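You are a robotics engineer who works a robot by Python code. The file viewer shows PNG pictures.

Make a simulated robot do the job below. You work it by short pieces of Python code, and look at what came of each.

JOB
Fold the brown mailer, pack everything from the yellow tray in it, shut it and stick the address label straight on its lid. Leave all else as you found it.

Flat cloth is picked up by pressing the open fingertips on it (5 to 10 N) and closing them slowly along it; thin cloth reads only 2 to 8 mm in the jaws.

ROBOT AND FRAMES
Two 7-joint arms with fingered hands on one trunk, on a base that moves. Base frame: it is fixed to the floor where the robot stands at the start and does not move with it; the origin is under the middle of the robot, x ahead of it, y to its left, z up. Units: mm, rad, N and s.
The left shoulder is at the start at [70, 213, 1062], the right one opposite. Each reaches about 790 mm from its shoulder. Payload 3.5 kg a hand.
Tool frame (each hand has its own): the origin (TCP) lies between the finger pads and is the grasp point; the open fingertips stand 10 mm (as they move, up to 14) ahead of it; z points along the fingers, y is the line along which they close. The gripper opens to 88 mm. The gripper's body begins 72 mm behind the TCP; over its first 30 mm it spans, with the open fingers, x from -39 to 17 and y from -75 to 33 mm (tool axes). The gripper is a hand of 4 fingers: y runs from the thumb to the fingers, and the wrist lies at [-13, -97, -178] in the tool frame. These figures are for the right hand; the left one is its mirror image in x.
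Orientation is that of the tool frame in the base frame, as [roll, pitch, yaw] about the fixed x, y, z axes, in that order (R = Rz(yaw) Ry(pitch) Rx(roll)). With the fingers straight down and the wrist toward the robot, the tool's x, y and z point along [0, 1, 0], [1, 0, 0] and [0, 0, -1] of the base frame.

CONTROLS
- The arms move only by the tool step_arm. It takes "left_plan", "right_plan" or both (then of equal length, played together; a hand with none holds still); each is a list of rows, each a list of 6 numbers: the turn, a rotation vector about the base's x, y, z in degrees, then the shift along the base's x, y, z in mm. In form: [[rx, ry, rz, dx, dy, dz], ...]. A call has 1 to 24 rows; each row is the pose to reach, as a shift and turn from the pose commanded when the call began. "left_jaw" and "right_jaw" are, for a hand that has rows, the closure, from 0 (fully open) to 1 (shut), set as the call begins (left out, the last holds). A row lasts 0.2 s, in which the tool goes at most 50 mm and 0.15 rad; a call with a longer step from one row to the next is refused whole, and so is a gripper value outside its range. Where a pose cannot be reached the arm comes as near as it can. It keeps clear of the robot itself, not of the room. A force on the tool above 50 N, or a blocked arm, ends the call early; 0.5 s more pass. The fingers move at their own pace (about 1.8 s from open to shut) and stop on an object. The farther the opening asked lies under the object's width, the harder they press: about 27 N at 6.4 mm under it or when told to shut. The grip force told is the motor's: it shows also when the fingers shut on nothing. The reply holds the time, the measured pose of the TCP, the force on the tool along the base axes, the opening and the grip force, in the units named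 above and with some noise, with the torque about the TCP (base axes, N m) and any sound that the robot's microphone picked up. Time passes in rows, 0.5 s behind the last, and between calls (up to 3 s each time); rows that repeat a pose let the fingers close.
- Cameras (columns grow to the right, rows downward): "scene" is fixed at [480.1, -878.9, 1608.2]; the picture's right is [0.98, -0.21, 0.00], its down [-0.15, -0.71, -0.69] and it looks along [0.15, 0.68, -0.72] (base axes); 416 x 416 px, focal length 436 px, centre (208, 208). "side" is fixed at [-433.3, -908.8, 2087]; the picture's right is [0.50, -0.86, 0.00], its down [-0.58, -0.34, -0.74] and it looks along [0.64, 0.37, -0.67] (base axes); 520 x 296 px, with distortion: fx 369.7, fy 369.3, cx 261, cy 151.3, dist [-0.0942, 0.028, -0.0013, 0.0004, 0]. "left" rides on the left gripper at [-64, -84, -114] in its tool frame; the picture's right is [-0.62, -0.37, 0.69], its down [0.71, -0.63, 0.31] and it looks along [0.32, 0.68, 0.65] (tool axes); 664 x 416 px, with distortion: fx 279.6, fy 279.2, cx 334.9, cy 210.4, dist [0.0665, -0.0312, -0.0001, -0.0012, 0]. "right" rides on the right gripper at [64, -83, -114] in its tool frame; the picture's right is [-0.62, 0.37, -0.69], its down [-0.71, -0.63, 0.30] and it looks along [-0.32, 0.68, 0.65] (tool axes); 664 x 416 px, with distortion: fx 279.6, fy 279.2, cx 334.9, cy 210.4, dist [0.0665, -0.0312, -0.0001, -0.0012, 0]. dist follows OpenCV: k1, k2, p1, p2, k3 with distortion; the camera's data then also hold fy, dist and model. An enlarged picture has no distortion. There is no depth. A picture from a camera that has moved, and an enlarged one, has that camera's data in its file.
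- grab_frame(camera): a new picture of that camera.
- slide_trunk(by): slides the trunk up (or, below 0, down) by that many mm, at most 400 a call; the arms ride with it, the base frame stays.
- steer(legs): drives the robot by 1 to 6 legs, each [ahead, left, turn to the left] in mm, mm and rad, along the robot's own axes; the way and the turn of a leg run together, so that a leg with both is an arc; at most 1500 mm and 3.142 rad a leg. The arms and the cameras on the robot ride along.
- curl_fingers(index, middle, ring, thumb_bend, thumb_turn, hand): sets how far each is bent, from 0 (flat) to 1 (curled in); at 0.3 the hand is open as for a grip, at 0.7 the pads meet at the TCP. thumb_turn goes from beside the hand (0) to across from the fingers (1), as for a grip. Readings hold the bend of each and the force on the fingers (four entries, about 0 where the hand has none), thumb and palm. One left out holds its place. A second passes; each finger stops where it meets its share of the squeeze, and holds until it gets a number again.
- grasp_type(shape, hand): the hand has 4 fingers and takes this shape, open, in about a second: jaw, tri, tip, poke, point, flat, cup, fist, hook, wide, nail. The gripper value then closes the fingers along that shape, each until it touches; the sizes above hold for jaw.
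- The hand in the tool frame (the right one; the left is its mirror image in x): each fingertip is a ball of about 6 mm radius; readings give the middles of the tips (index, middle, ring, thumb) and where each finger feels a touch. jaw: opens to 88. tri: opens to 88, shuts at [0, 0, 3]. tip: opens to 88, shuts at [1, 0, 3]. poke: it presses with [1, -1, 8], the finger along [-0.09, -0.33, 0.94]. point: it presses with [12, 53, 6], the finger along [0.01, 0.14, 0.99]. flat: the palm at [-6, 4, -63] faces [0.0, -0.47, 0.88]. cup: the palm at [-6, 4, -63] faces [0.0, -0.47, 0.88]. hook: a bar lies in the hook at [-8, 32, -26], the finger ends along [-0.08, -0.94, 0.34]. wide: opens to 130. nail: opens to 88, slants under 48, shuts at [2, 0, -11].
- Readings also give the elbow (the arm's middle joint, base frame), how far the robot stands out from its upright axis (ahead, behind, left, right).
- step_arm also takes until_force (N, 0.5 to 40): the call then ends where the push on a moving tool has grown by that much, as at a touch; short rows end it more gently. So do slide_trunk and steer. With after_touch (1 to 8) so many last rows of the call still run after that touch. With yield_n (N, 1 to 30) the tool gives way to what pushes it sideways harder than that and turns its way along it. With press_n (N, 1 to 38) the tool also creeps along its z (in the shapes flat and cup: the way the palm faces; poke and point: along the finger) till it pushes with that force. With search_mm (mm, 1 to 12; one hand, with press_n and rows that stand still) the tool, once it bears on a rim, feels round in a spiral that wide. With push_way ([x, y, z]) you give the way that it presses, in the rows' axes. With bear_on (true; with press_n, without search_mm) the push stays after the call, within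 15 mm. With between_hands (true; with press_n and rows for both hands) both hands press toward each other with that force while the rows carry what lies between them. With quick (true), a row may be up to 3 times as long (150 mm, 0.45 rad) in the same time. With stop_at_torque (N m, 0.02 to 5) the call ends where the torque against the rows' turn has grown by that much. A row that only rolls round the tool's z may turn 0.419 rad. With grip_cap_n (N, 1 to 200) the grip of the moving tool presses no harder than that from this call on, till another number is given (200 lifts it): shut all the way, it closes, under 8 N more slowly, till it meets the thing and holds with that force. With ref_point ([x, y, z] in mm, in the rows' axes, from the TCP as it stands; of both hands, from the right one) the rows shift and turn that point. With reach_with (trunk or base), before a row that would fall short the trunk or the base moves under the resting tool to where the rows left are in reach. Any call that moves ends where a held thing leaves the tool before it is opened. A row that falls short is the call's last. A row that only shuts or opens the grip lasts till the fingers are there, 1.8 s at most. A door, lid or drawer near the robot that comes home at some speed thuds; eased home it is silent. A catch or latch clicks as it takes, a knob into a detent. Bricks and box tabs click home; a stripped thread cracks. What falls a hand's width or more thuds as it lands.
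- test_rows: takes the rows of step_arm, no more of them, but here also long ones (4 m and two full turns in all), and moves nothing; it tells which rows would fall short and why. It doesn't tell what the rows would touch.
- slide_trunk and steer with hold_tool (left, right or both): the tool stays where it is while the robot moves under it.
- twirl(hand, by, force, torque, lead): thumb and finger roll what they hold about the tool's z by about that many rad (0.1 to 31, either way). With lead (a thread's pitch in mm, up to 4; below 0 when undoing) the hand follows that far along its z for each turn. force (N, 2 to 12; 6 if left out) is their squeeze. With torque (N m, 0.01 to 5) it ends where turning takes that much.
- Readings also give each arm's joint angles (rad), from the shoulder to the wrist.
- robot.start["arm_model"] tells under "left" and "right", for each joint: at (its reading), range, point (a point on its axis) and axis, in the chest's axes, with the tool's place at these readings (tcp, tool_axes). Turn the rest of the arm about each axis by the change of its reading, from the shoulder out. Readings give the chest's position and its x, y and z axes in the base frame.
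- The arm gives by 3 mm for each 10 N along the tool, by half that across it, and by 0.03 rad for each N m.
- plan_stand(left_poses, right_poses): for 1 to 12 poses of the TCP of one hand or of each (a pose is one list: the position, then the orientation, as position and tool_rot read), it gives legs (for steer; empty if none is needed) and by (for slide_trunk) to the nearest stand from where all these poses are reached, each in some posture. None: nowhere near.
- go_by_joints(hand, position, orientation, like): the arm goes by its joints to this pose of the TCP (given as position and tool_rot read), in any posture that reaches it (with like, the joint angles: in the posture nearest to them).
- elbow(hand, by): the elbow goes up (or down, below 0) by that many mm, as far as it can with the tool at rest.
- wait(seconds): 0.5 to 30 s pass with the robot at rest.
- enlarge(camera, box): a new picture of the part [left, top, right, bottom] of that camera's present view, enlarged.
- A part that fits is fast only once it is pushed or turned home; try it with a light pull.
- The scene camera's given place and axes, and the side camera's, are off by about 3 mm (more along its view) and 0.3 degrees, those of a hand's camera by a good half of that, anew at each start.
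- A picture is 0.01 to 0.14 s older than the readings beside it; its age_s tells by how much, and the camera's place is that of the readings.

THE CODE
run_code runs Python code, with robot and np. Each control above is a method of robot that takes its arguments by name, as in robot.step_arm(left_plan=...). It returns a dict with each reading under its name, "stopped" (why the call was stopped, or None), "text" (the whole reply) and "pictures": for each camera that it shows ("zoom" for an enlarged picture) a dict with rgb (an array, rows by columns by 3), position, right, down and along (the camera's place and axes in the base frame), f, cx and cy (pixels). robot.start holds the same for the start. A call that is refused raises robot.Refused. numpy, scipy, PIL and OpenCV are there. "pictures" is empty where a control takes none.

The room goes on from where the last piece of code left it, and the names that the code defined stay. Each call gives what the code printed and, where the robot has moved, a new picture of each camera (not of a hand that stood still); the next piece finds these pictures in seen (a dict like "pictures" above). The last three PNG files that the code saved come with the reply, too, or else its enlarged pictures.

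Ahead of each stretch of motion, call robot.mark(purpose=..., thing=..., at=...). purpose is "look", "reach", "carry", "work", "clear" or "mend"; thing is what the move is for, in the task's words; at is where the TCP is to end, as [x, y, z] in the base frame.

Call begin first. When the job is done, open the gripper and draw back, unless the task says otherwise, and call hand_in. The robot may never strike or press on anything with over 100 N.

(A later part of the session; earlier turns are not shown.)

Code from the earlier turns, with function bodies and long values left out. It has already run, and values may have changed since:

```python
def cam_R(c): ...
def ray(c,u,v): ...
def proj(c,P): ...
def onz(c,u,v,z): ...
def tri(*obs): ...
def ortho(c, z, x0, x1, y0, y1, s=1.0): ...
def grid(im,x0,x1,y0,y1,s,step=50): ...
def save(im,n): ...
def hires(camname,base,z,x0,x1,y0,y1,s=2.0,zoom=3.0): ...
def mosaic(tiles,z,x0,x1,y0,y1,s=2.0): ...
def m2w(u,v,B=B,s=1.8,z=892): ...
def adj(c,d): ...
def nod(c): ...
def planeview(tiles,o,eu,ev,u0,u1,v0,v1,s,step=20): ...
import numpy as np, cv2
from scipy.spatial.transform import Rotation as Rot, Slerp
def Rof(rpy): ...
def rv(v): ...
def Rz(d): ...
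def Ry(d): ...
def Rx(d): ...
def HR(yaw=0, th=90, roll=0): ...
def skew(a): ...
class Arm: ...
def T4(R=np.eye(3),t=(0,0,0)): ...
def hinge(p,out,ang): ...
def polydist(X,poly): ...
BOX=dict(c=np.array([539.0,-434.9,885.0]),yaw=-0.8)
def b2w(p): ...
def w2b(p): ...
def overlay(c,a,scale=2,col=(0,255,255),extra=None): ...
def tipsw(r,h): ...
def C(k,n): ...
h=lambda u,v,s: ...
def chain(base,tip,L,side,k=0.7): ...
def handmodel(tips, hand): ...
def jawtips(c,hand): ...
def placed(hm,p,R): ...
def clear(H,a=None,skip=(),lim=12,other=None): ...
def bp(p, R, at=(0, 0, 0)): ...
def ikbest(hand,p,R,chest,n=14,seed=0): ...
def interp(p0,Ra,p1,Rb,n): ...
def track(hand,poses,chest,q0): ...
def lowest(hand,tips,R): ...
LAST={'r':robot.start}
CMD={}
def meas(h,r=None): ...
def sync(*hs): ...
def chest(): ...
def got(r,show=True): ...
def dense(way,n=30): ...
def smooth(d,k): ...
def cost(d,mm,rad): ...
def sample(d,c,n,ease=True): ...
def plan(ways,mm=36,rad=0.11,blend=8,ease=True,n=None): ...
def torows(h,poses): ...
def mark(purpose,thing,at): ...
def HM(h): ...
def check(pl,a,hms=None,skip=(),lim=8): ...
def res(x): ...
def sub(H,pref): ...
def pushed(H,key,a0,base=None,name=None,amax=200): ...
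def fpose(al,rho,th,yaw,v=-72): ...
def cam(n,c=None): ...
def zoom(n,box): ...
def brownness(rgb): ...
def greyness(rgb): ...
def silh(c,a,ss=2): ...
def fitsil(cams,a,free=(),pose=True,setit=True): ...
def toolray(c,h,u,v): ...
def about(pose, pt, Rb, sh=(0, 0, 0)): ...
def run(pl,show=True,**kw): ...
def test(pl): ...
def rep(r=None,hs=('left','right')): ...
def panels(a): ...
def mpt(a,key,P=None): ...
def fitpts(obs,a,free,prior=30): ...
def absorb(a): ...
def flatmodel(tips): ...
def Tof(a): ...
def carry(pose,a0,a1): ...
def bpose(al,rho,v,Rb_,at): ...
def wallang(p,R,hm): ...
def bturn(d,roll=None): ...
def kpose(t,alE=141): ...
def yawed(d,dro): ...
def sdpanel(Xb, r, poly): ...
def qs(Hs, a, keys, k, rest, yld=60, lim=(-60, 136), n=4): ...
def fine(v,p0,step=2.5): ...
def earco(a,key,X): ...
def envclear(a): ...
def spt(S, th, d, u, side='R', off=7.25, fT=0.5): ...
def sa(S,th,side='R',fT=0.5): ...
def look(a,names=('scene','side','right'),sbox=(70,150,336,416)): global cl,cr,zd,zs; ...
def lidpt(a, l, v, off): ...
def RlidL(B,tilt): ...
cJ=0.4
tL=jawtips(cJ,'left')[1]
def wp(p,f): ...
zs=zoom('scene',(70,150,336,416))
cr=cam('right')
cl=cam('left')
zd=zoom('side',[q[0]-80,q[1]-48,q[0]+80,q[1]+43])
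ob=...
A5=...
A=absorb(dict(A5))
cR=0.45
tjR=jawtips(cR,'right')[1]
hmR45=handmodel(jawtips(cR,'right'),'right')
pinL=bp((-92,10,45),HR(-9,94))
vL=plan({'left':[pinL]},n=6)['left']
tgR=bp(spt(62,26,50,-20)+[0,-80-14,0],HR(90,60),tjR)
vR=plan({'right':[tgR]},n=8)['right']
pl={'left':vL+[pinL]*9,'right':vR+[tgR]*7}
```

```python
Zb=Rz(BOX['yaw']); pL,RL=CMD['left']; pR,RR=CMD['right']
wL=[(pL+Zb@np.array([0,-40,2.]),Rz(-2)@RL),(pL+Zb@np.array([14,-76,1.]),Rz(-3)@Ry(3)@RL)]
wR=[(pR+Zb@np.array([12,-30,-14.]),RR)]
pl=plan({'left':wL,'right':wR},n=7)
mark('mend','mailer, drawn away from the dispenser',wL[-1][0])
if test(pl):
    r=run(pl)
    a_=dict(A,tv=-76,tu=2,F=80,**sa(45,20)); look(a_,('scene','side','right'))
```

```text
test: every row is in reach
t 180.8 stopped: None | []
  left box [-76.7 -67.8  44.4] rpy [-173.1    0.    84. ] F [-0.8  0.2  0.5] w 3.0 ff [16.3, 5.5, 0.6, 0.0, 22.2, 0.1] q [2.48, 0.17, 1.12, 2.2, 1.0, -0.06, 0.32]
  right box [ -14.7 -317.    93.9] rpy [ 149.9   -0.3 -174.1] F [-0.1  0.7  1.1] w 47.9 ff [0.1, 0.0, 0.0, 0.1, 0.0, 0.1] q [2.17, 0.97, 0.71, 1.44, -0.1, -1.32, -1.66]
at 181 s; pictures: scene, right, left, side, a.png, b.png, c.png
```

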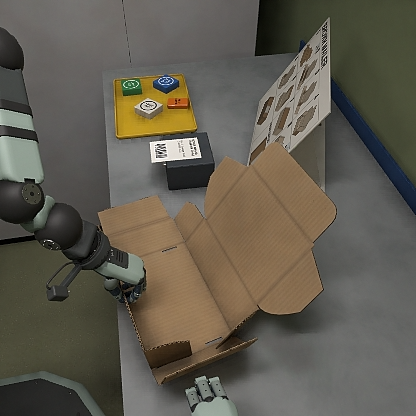

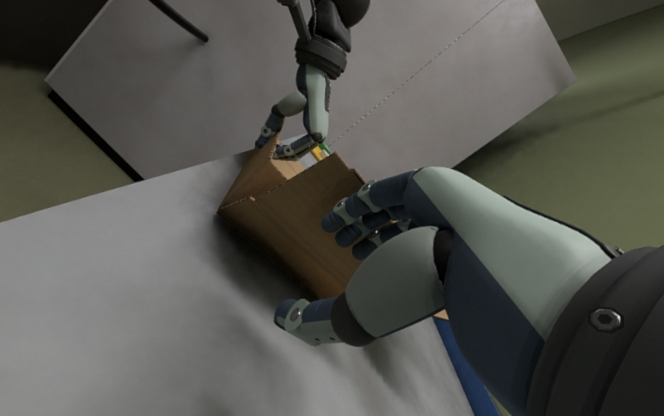

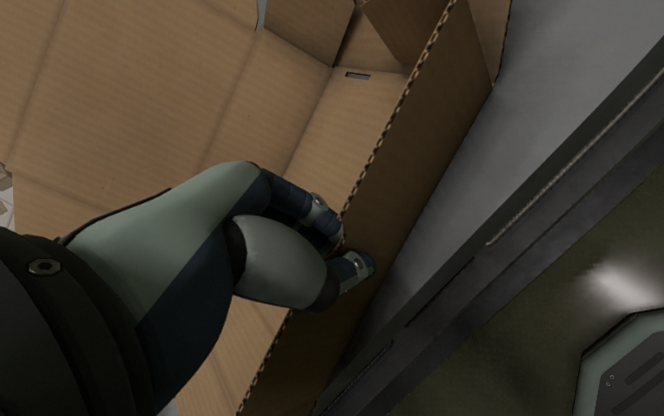

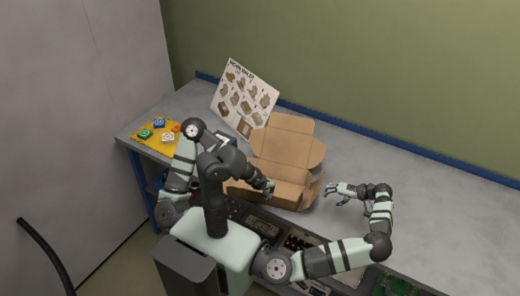

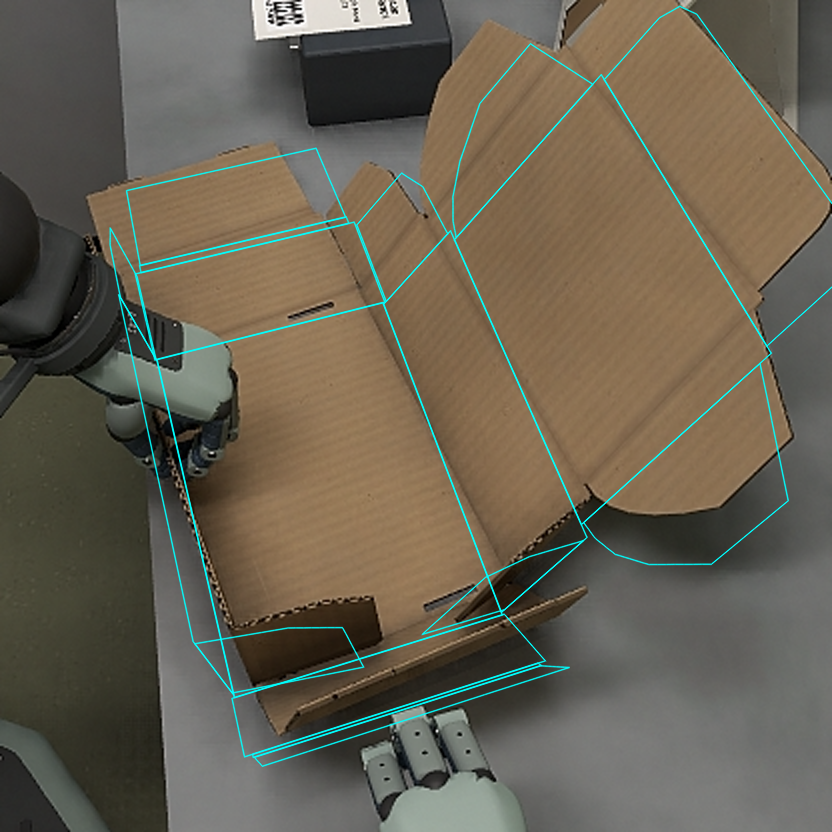

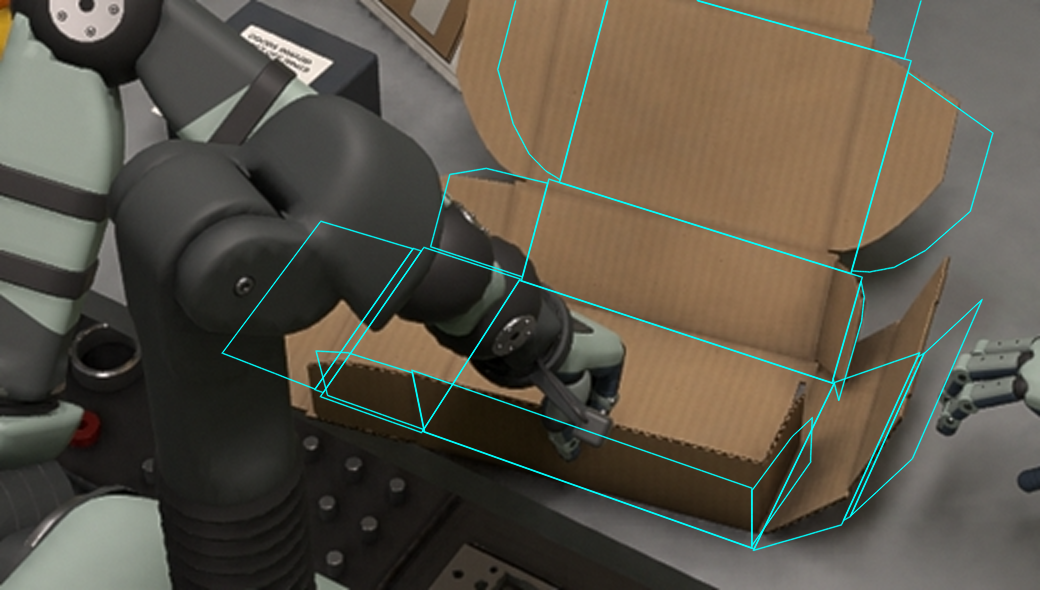

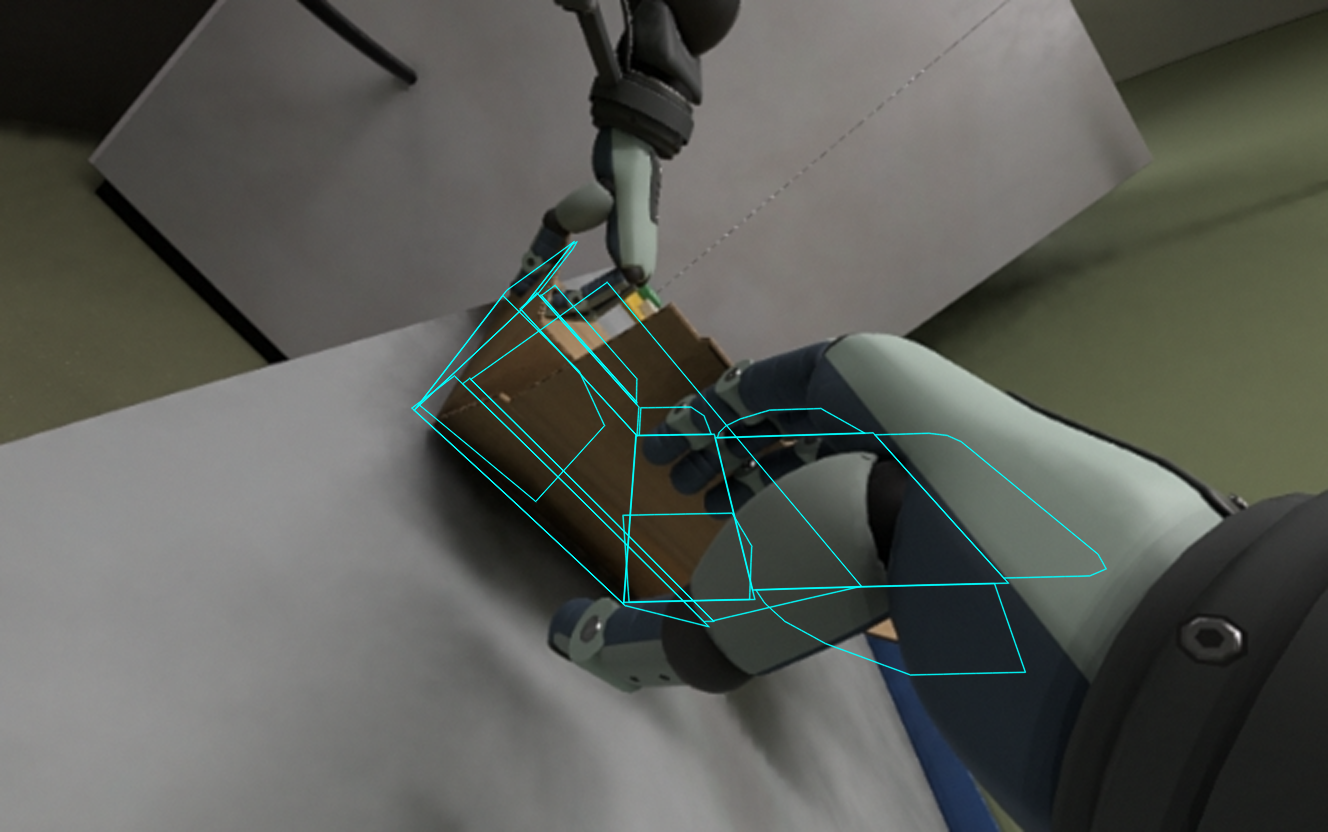

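```python
cl=cam('left')
ob=[(zs,2,(793,437),('dR',5)),(zs,2,(720,505),('dR',4)),(zs,2,(490,20),('dL',5)),(zs,2,(371,162),('eBL',2)),(zs,2,(311,311),'LB'),(zs,2,(448,597),'RB'),
    (zs,2,(86,197),('IL',3)),(zs,2,(275,143),('IL',2)),(zs,2,(300,713),('IR',3)),(zs,2,(585,587),('IR',2)),(zs,2,(232,627),('F',3)),(zs,2,(279,735),('SR',3)),(zs,2,(373,598),('eFR',2)),(zs,2,(381,640),('eFR',1)),(zs,2,(458,619),('eBR',1)),
    (zd,2,(959,102),('dR',5)),(zd,2,(947,256),('IR',2)),(zd,2,(764,462),('F',3)),(zd,2,(849,496),('SR',3)),
    (cr,2,(668,305),('IR',3)),(cr,2,(502,396),('SR',3)),(cr,2,(436,422),('SR',0)),(cl,1,(358,75),'RB'),(cl,1,(494,86),('SR',0))]
A6=fitpts(ob,dict(a_,rz=7),['tu','tv','rz','B','F','SR','TR','IR','eFR','eBR','ry','tw'],prior=30)
save(overlay(zs,A6,2),'a.png'); save(overlay(cl,A6,2),'c.png')
A=absorb(dict(A6)); print(envclear(A), b2w(panels(A)['base']), w2b(tipsw(LAST['r'],'left')))
```

```text
{'tu': 1.9, 'tv': -68.1, 'rz': 5.9, 'B': 50.9, 'F': 85.7, 'SR': 47.8, 'TR': 5.5, 'IR': 20.6, 'eFR': 83.5, 'eBR': 66.0, 'ry': 0.0, 'tw': 2.0}
res mm [1.1, 1.9, 1.1, 4.0, 1.1, 1.1, 0.8, 1.4, 1.2, 0.7, 0.5, 0.8, 0.5, 0.9, 2.4, 0.6, 0.2, 0.6, 2.0, 1.5, 1.5, 0.8, 2.7, 1.1]
BOX {'c': array([ 511.2, -426.6,  881. ]), 'yaw': np.float64(11.568723910351814)}
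{'disp': ('IL', 21.6), 'label': ('IL', 74.8)} [[ 459.5 -556.8  881.8]
 [ 609.8 -526.1  881.8]
 [ 562.8 -296.4  881.8]
 [ 412.5 -327.2  881.8]] [[-74.7   2.3  42.1]
 [-74.2  14.2  41.9]
 [-72.5  29.4  46.4]
 [-84.7   8.1  43.9]]
at 181 s; pictures: a.png, c.png
```

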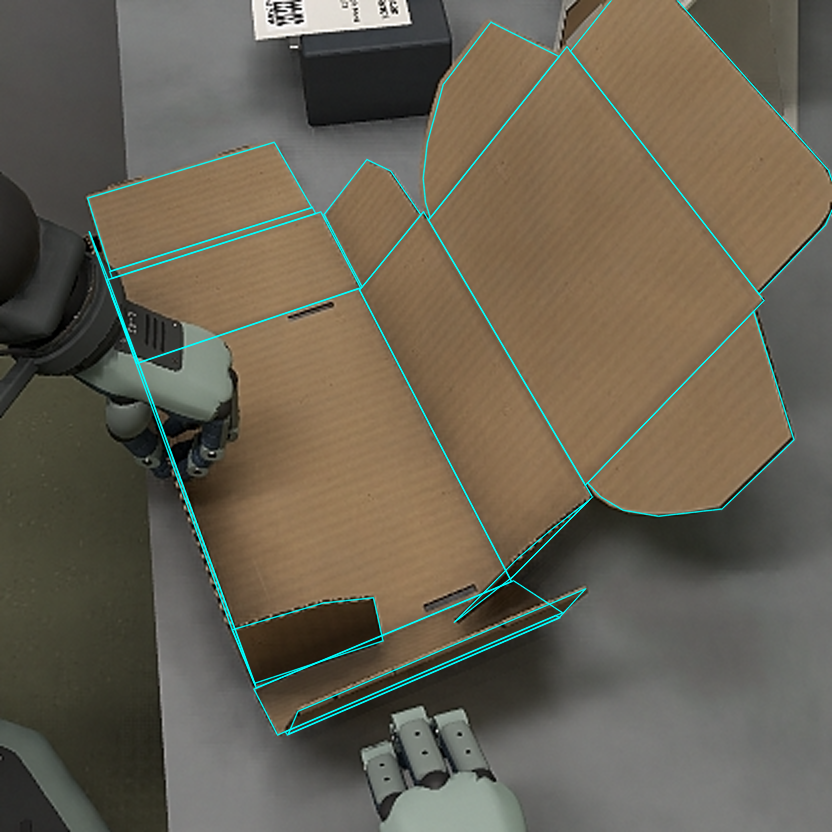

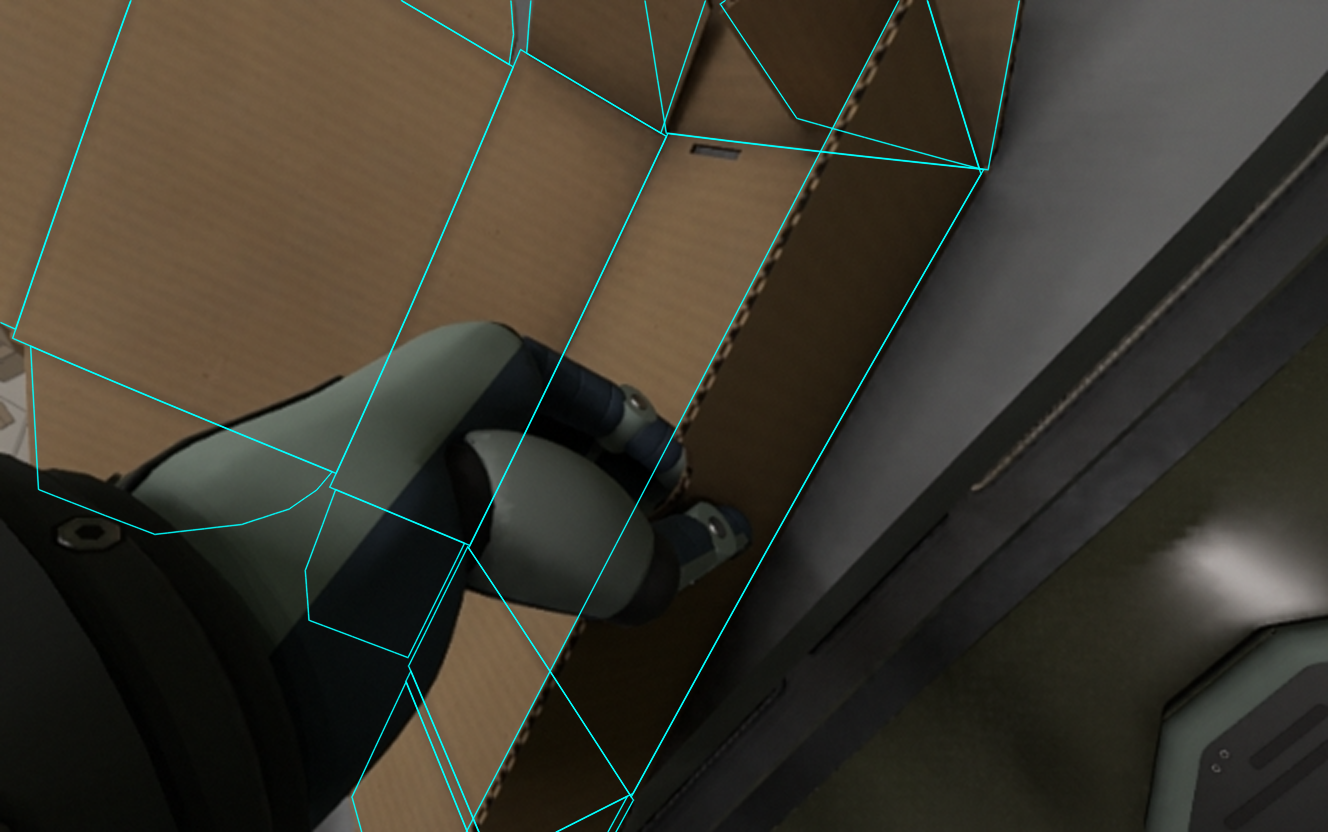

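```python
Zb=Rz(BOX['yaw']); d_=Zb@np.array([2.5,0,0])
mark('work','front wall of the mailer, held upright and down',CMD['left'][0])
got(robot.step_arm(left_plan=[[0,0,0,*(d_*f)] for f in (0,0,0.3,0.7,1,1)],press_n=16,bear_on=True,push_way=[0,0,-1])); sync('left')
print(w2b(tipsw(LAST['r'],'left')))
A.update(tw=0,ry=0,F=88)
ZO=np.array([0,0,2.5])
stg=[(52,26,52,60),(66,28,53,59),(80,30,53,59),(90,36,52,60),(90,50,51,62),(90,64,50,64),(90,76,49,66)]
w5=[bp(spt(S,t,d,-15)+ZO,HR(90,th),tjR) for S,t,d,th in stg]
hL=placed(HM('left'),*meas('left'))
for q,(S,t,d,th) in zip(w5,stg): print(w2b(q[0]+q[1]@tjR).round(0),w2b(q[0]+q[1]@jawtips(cR,'right')[3]).round(0), clear(placed(hmR45,*q),dict(A,**sa(S,t)),(),10,hL), clear(hL,dict(A,**sa(S,t)),('base','F','table'),25))
pl=plan({'right':w5},mm=13,rad=0.06,blend=8); print(len(pl['right'])); test(pl)
look(A,('scene','side','left'))
```

```text
t 182.1 stopped: None | []
  left box [-75.2   8.8  43.3] rpy [-173.6    0.3   84. ] F [-2.1  3.  15.7] w 2.7 ff [18.0, 4.6, 0.9, 0.0, 24.9, 0.1] q [2.47, 0.17, 1.1, 2.19, 0.99, -0.05, 0.3]
  right box [ -43.2 -245.7   93.4] rpy [ 150.    -0.2 -174.2] F [ 0.3 -0.4  0.7] w 47.9 ff [0.1, 0.0, 0.0, 0.0, 0.1, 0.1] q [2.16, 0.97, 0.71, 1.43, -0.11, -1.32, -1.66]
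[[-72.1   1.7  40.8]
 [-70.6  15.5  41.1]
 [-71.5  30.1  44.9]
 [-81.8   8.6  42.8]]
[ -15. -185.  116.] [ -24. -238.   87.] {'IR': ('ring2', -3.8)} {}
[ -15. -153.  131.] [ -24. -206.  100.] {'IR': ('middle3', 0.2)} {}
[ -15. -119.  135.] [ -24. -171.  105.] {'IR': ('middle3', 0.9)} {}
[-15. -90. 130.] [ -24. -144.  100.] {'IR': ('middle3', 1.5)} {}
[-15. -80. 122.] [ -24. -134.   94.] {'IR': ('middle3', 2.0)} {}
[-15. -72. 111.] [ -24. -127.   86.] {'SR': ('thumb3', 7.0), 'TR': ('thumb3', 6.5), 'IR': ('middle3', 2.3)} {}
[-15. -67. 101.] [ -24. -123.   78.] {'eFR': ('thumb3', 3.3), 'SR': ('thumb3', -0.9), 'TR': ('thumb3', -0.9), 'IR': ('middle3', 2.5)} {'IR': ('index1', 24.9)}
14
test: every row is in reach
at 182 s; pictures: scene, side, a.png, b.png, c.png
```

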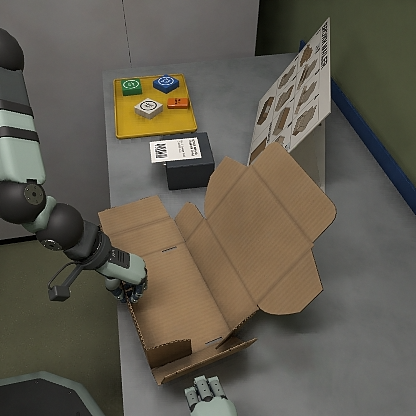

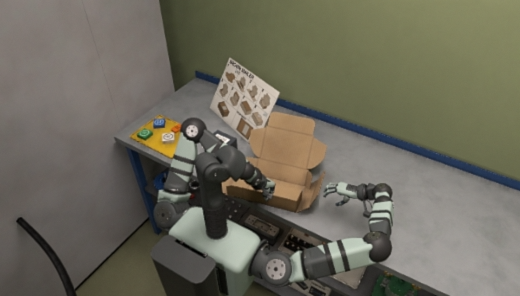

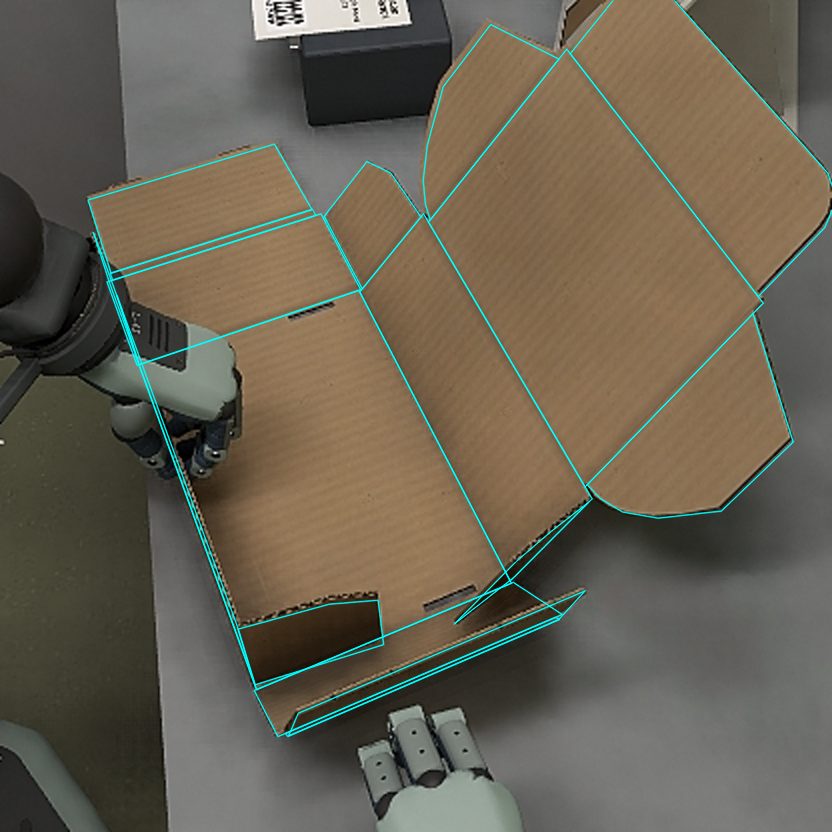

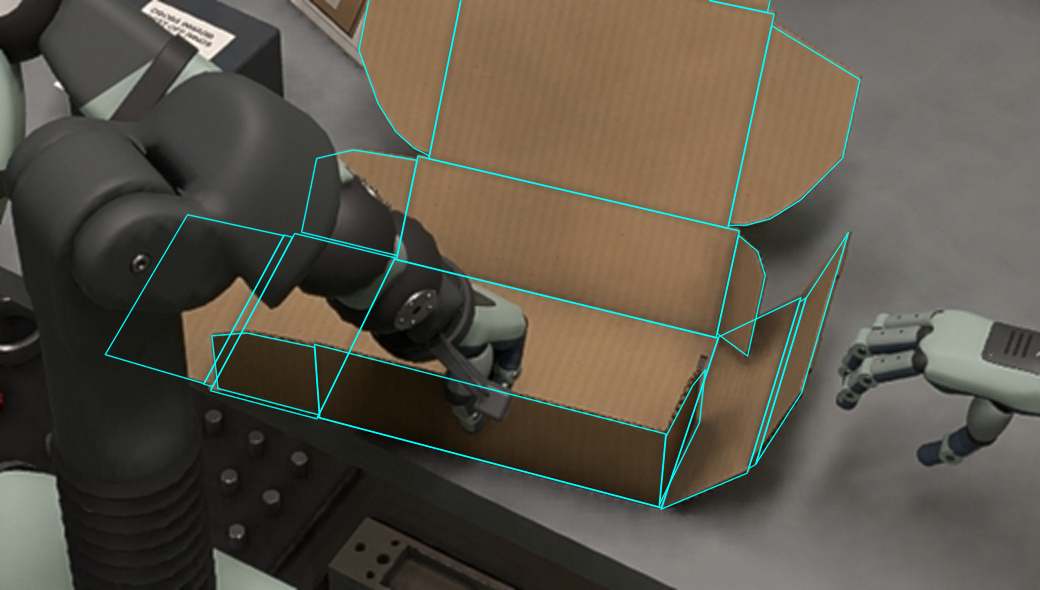

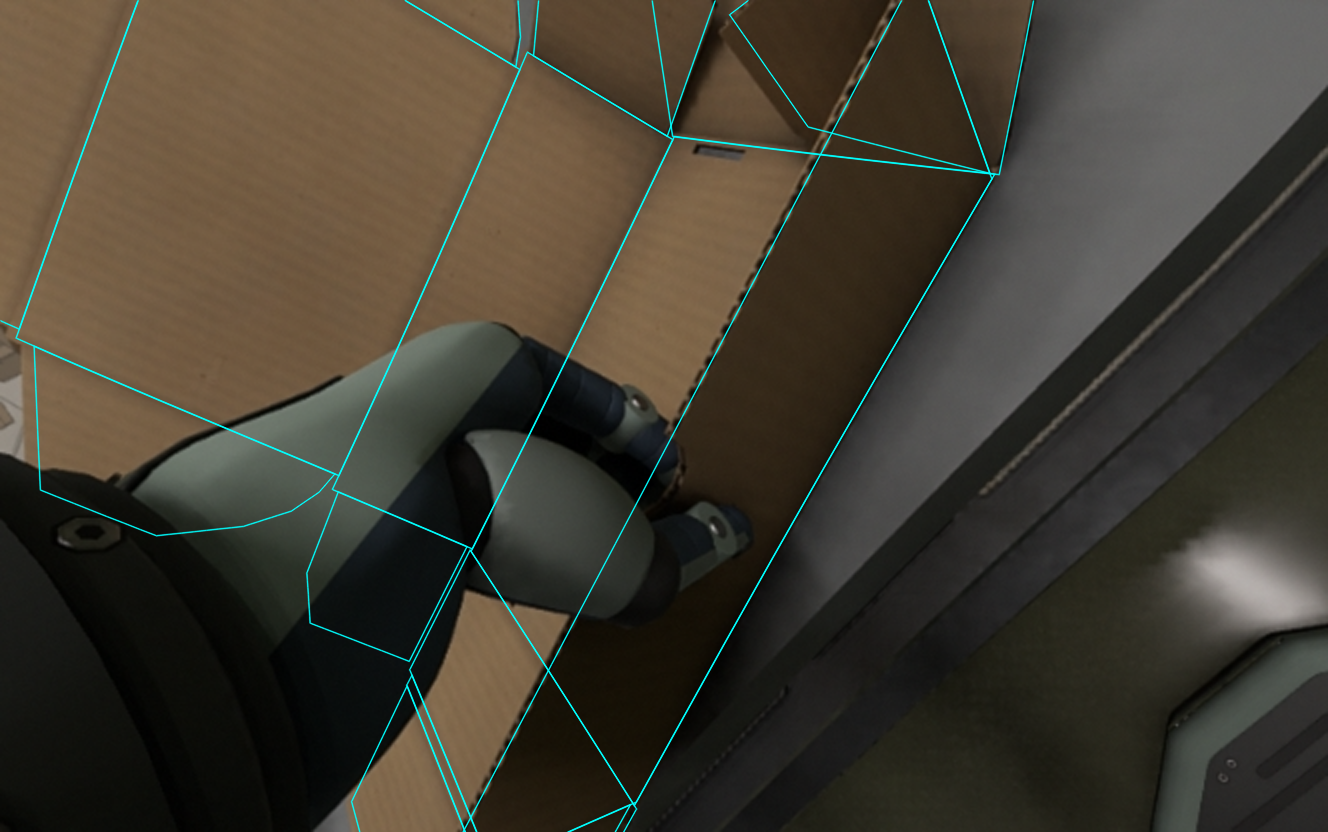

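```python
tR=np.array(LAST['r']['right_fingertips']); print(tR); tjR=tR[1]; hmR45=handmodel(tR,'right')
stg=[(52,26,52,60),(66,28,53,59),(80,30,53,59),(90,36,51,60),(90,50,49,62),(90,64,46,64),(90,76,44,66)]
w5=[bp(spt(S,t,d,-15)+ZO,HR(90,th),tjR) for S,t,d,th in stg]
for q,(S,t,d,th) in zip(w5,stg): print(w2b(q[0]+q[1]@tjR).round(0),w2b(q[0]+q[1]@tR[3]).round(0), clear(placed(hmR45,*q),dict(A,**sa(S,t)),(),10,hL))
pl=plan({'right':w5},mm=11,rad=0.06,blend=8)
mark('work','right inner panel of the mailer',w5[-1][0])
if test(pl):
    r=run(pl); print(w2b(tipsw(r,'right')), r.get('right_touch'))
    A.update(sa(90,76)); A.update(F=90,eFR=90,eBR=118)
    look(A,('scene','side','right'))
```

```text
[[  5.   30.5   2.8]
 [ -9.5  30.6   3. ]
 [-22.8  30.8  -0.2]
 [ -0.5 -30.6   3.1]]
[ -15. -185.  116.] [ -24. -238.   86.] {'IR': ('ring2', -4.2)}
[ -15. -153.  131.] [ -24. -205.   99.] {'IR': ('middle3', 0.2)}
[ -15. -119.  135.] [ -24. -171.  103.] {'IR': ('middle3', 0.9)}
[-15. -91. 129.] [ -24. -144.   98.] {'IR': ('middle3', 1.5)}
[-15. -82. 120.] [ -24. -136.   91.] {'IR': ('middle3', 2.0)}
[-15. -76. 109.] [ -24. -131.   83.] {'SR': ('thumb3', 7.8), 'TR': ('thumb3', 7.8), 'IR': ('middle3', 2.3)}
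[-15. -72. 100.] [ -24. -128.   75.] {'eFR': ('thumb3', 3.1), 'SR': ('thumb3', 3.2), 'TR': ('thumb3', 3.2), 'IR': ('middle3', 2.5)}
test: every row is in reach
t 185.9 stopped: None | []
  left box [-74.7   8.8  43.3] rpy [-173.7    0.1   83.9] F [ 0.   4.3 17.5] w 2.2 ff [15.9, 8.8, 1.0, 0.0, 24.3, 0.0] q [2.47, 0.17, 1.1, 2.19, 0.99, -0.04, 0.3]
  right box [ -23.1 -101.5   92.4] rpy [ 155.7    0.  -168. ] F [ 0.4 -2.1  6.4] w 48.8 ff [3.2, 3.7, 0.0, 0.0, 0.1, 0.0] q [2.15, 0.7, 0.81, 1.6, -0.09, -1.03, -1.58]
[[ -28.3  -72.6  102.4]
 [ -14.   -72.4  102.1]
 [  -0.5  -73.3  105.3]
 [ -22.4 -128.1   77. ]] [[8.5, 33.1, 10.0], [-8.2, 29.8, 9.0], None, None]
at 186 s; pictures: scene, right, side, a.png, b.png, c.png
```

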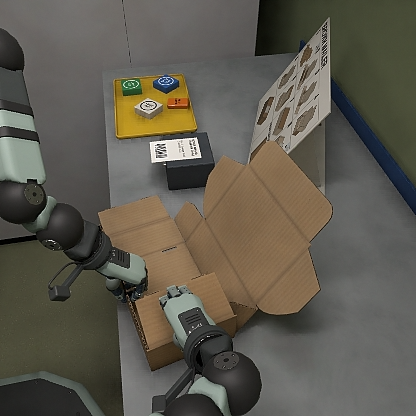

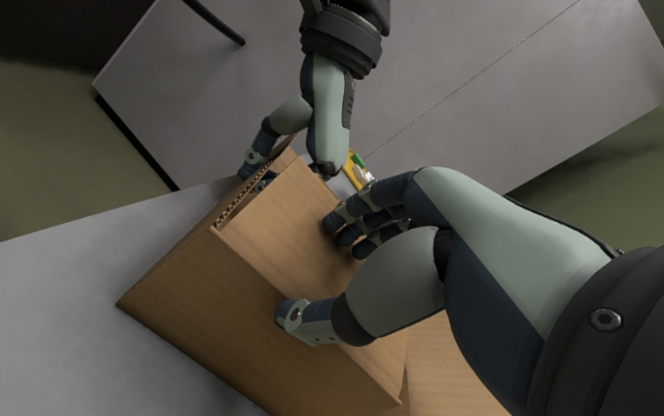

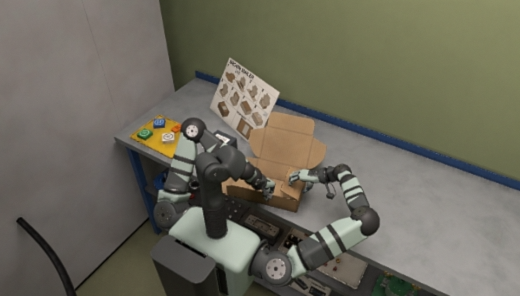

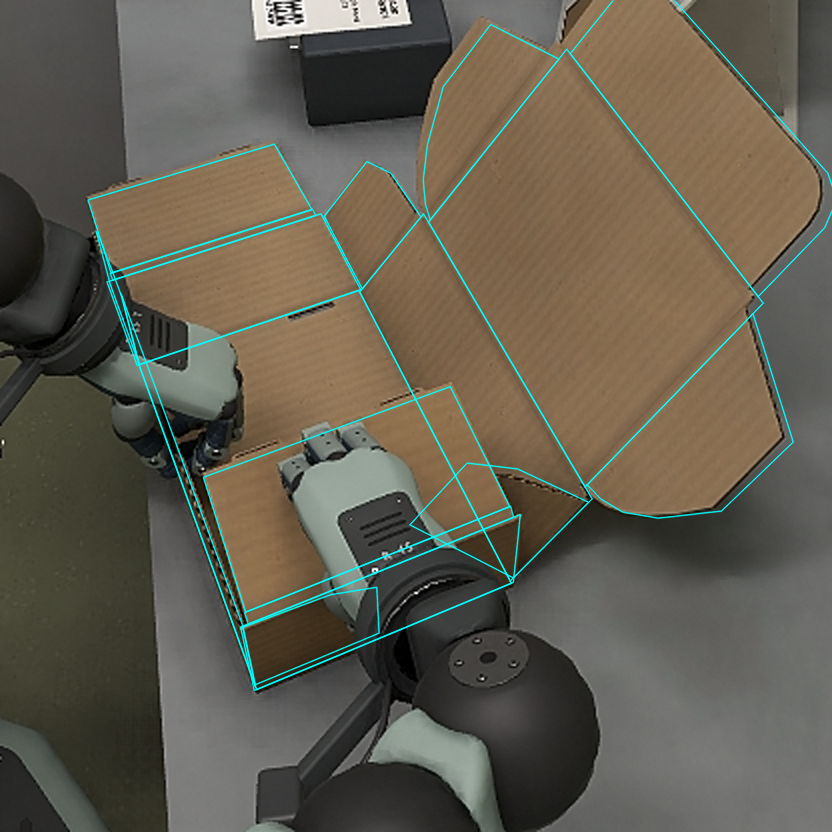

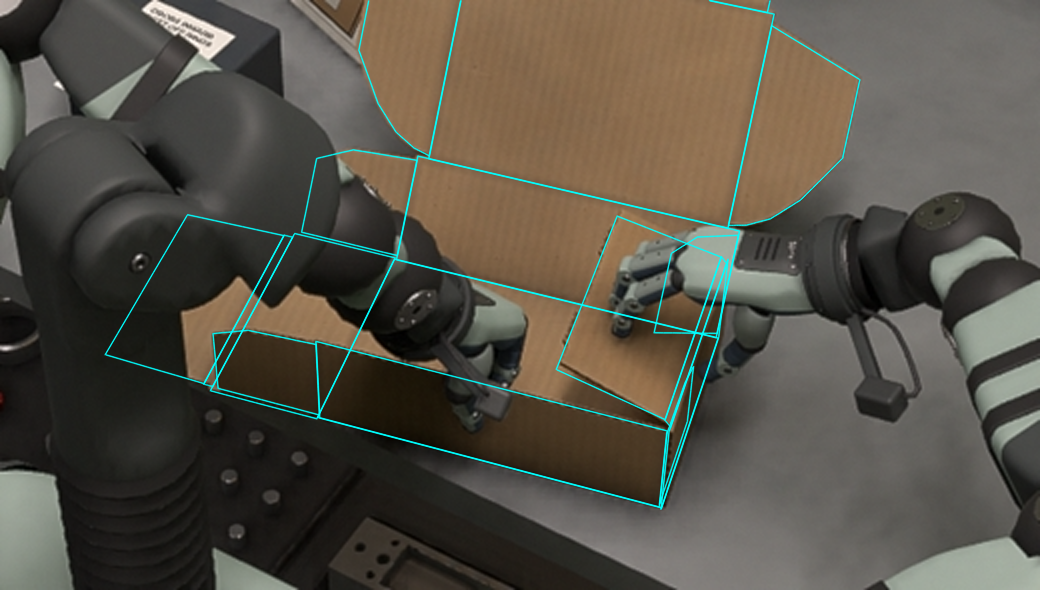

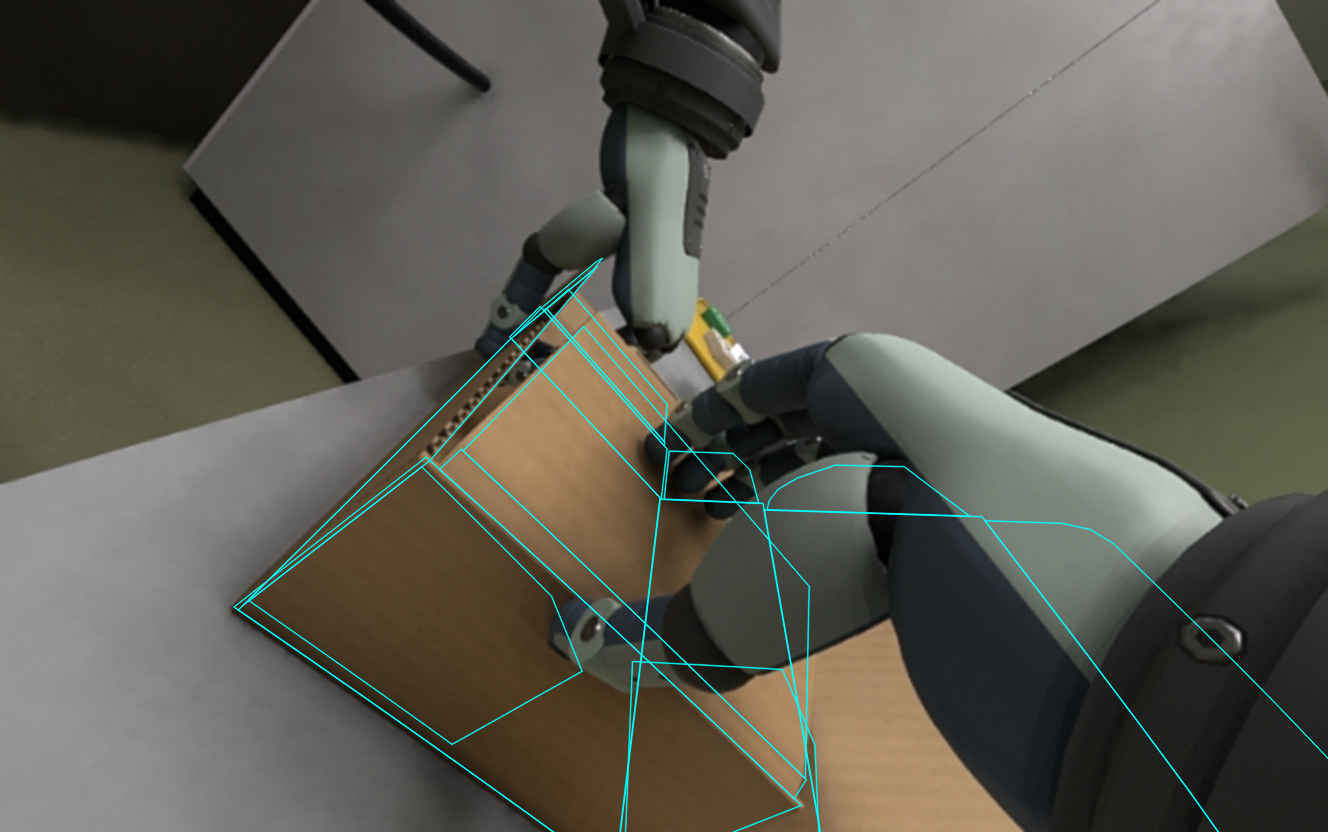

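```python
p,R=CMD['right']; Zb=Rz(BOX['yaw']); q1=(p+Zb@np.array([0,-1,-9.]),R)
pl=plan({'right':[q1]},n=4,ease=False); pl['right']+=[q1]*2
mark('work','right inner panel of the mailer',q1[0])
r=run(pl,until_force=12); print(w2b(tipsw(r,'right')), Zb.T@np.array(r['right_ft_force']), r.get('right_touch'))
A.update(sa(90,83)); A.update(eBR=122)
look(A,('scene','side','right'))
```

```text
t 187.6 stopped: None | []
  left box [-75.2   8.3  43.3] rpy [-173.8    0.1   83.9] F [ 1.1  1.8 14.9] w 2.1 ff [17.8, 6.8, 1.3, 0.0, 23.9, 0.0] q [2.46, 0.16, 1.1, 2.19, 0.99, -0.04, 0.3]
  right box [ -23.  -102.4   89.1] rpy [ 154.9    0.6 -167.7] F [-3.8 -2.6 17.6] w 49.2 ff [0.9, 16.0, 0.0, 0.0, 0.1, 0.0] q [2.13, 0.7, 0.81, 1.59, -0.11, -1.03, -1.59]
[[ -28.3  -73.5   99.3]
 [ -14.3  -71.4  100.5]
 [  -0.7  -74.4  102.6]
 [ -22.5 -129.2   73.4]] [-4.2 -1.8 17.6] [[8.4, 32.4, 9.8], [-7.0, 32.3, 10.1], None, None]
at 188 s; pictures: scene, right, side, a.png, b.png, c.png
```

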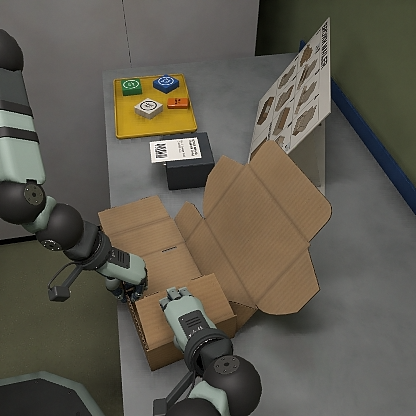

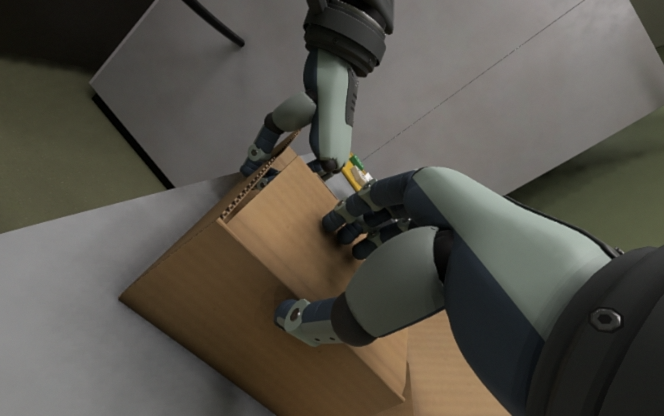

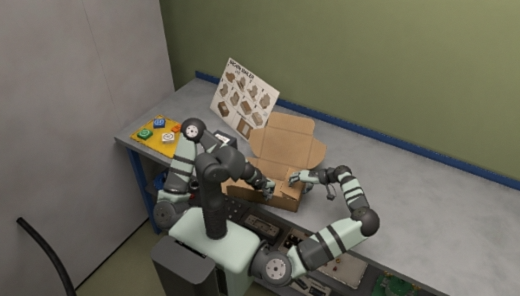

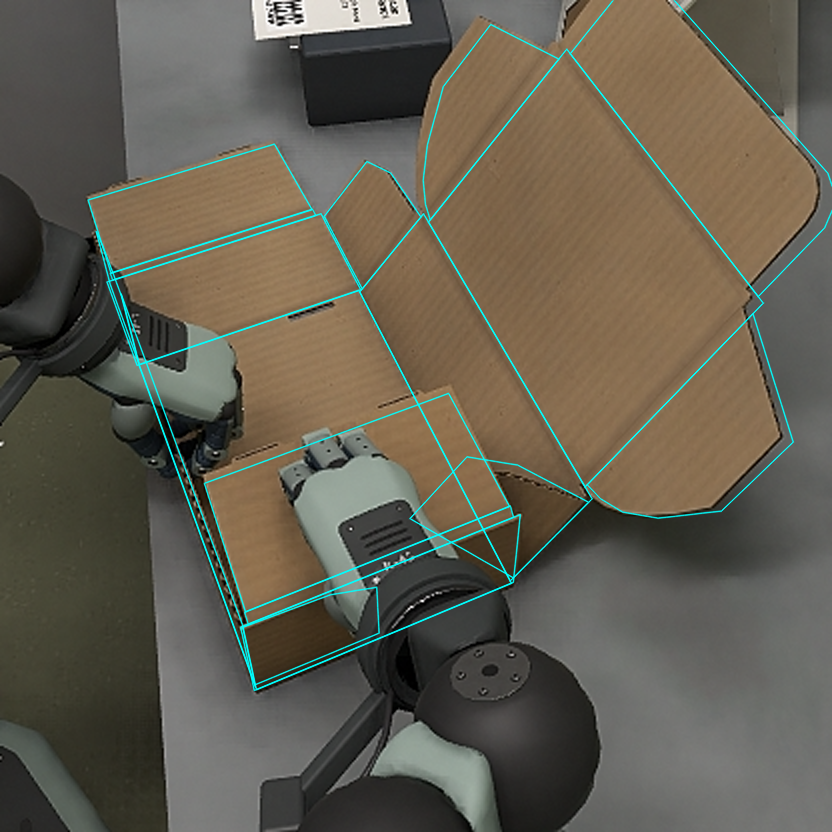

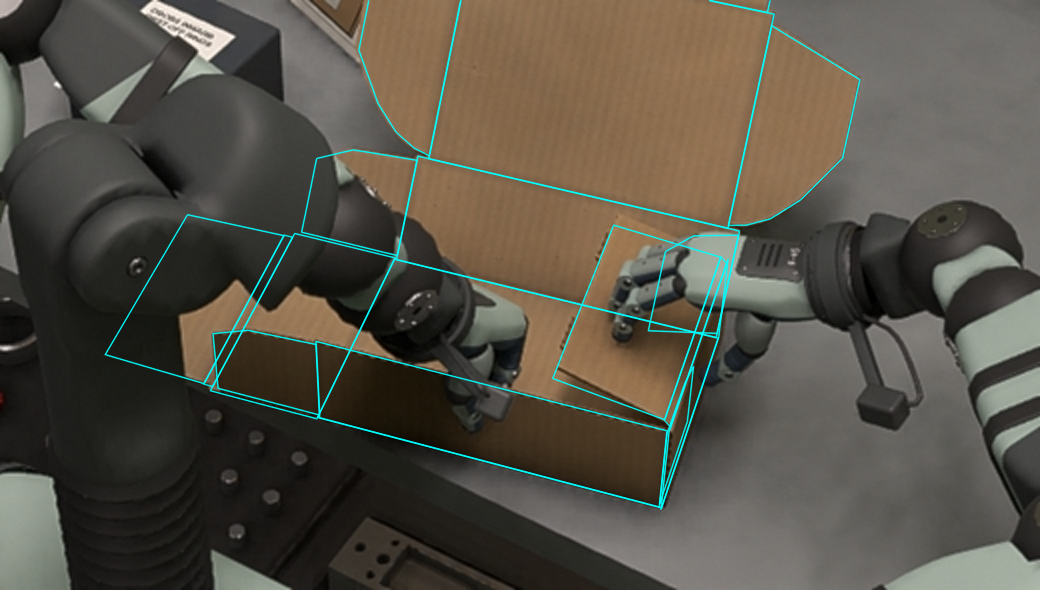

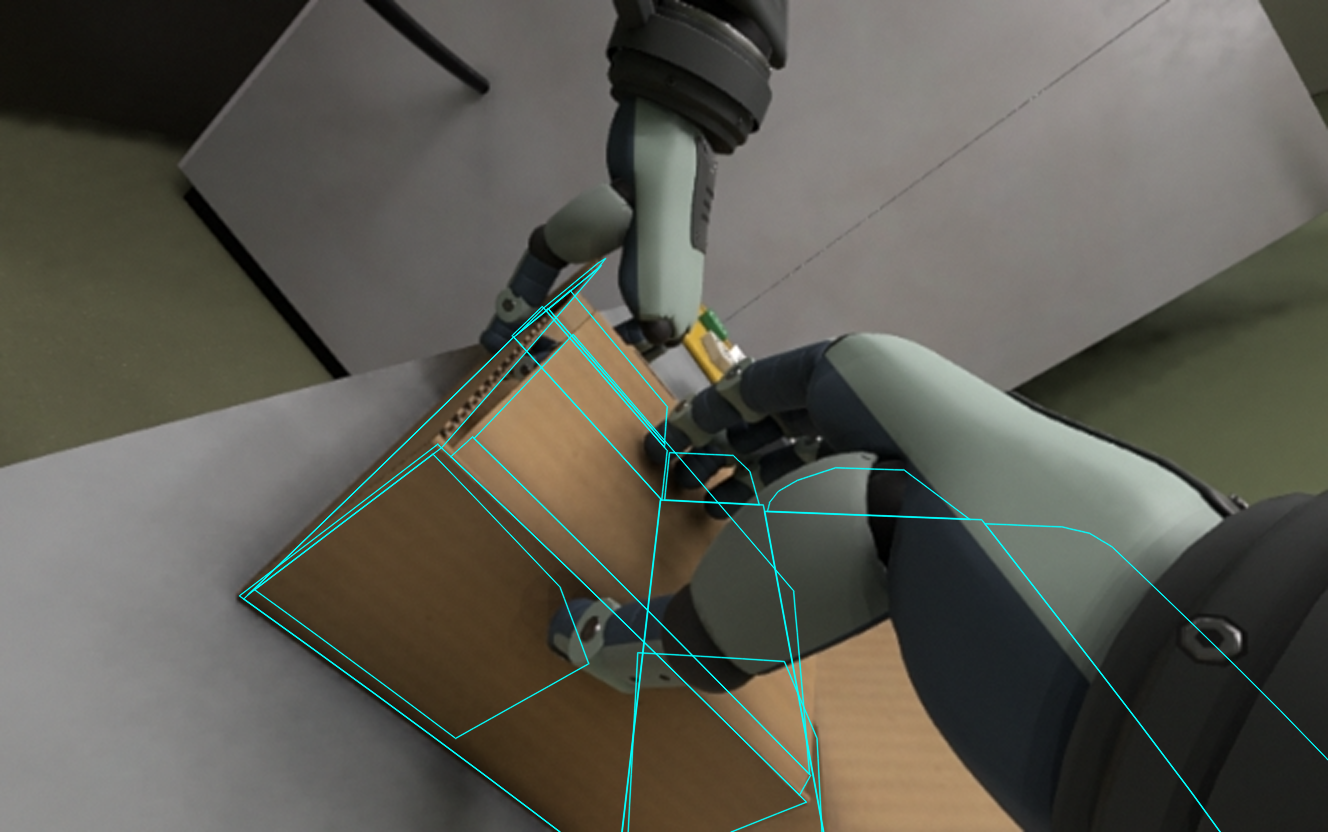

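```python
A.update(sa(90,74)); A.update(eBR=112,B=53.3)
sync('left'); p0,R_0=CMD['left']; Zb=Rz(BOX['yaw'])
pre=bp(lidpt(A,203,128,22),RlidL(66,28),tL); sl=Slerp([0,1],Rot.from_matrix([R_0,pre[1]]))
up=[(p0+[0,0,2.],R_0),(p0+[0,0,4.],R_0),(p0+[0,0,5.],R_0),(p0+[0,0,6.],R_0),(p0+Zb@np.array([-2,0,20.]),R_0),(p0+Zb@np.array([-3,0,42.]),R_0),(p0+Zb@np.array([-2,4,64.]),R_0)]
mark('clear','front wall of the mailer',up[-1][0])
if test({'left':up}):
    r=run({'left':up},left_jaw=cJ); sync('left')
look(A,('scene','left','right'))
```

```text
test: every row is in reach
t 190.3 stopped: None | []
  left box [-78.8  12.9  97.1] rpy [-172.8    0.1   83.9] F [ 0.8 -0.6 -0.3] w 51.3 ff [0.0, 0.1, 0.1, 0.0, 0.0, 0.0] q [2.59, 0.23, 1.15, 2.14, 1.01, -0.24, 0.23]
  right box [ -22.9 -101.4   88.2] rpy [ 154.8    0.7 -167.5] F [-3.8  0.7 17. ] w 48.4 ff [0.1, 15.7, 0.0, 0.0, 0.0, 0.0] q [2.13, 0.7, 0.81, 1.59, -0.11, -1.03, -1.59]
at 190 s; pictures: scene, left, side, a.png, b.png, c.png
```

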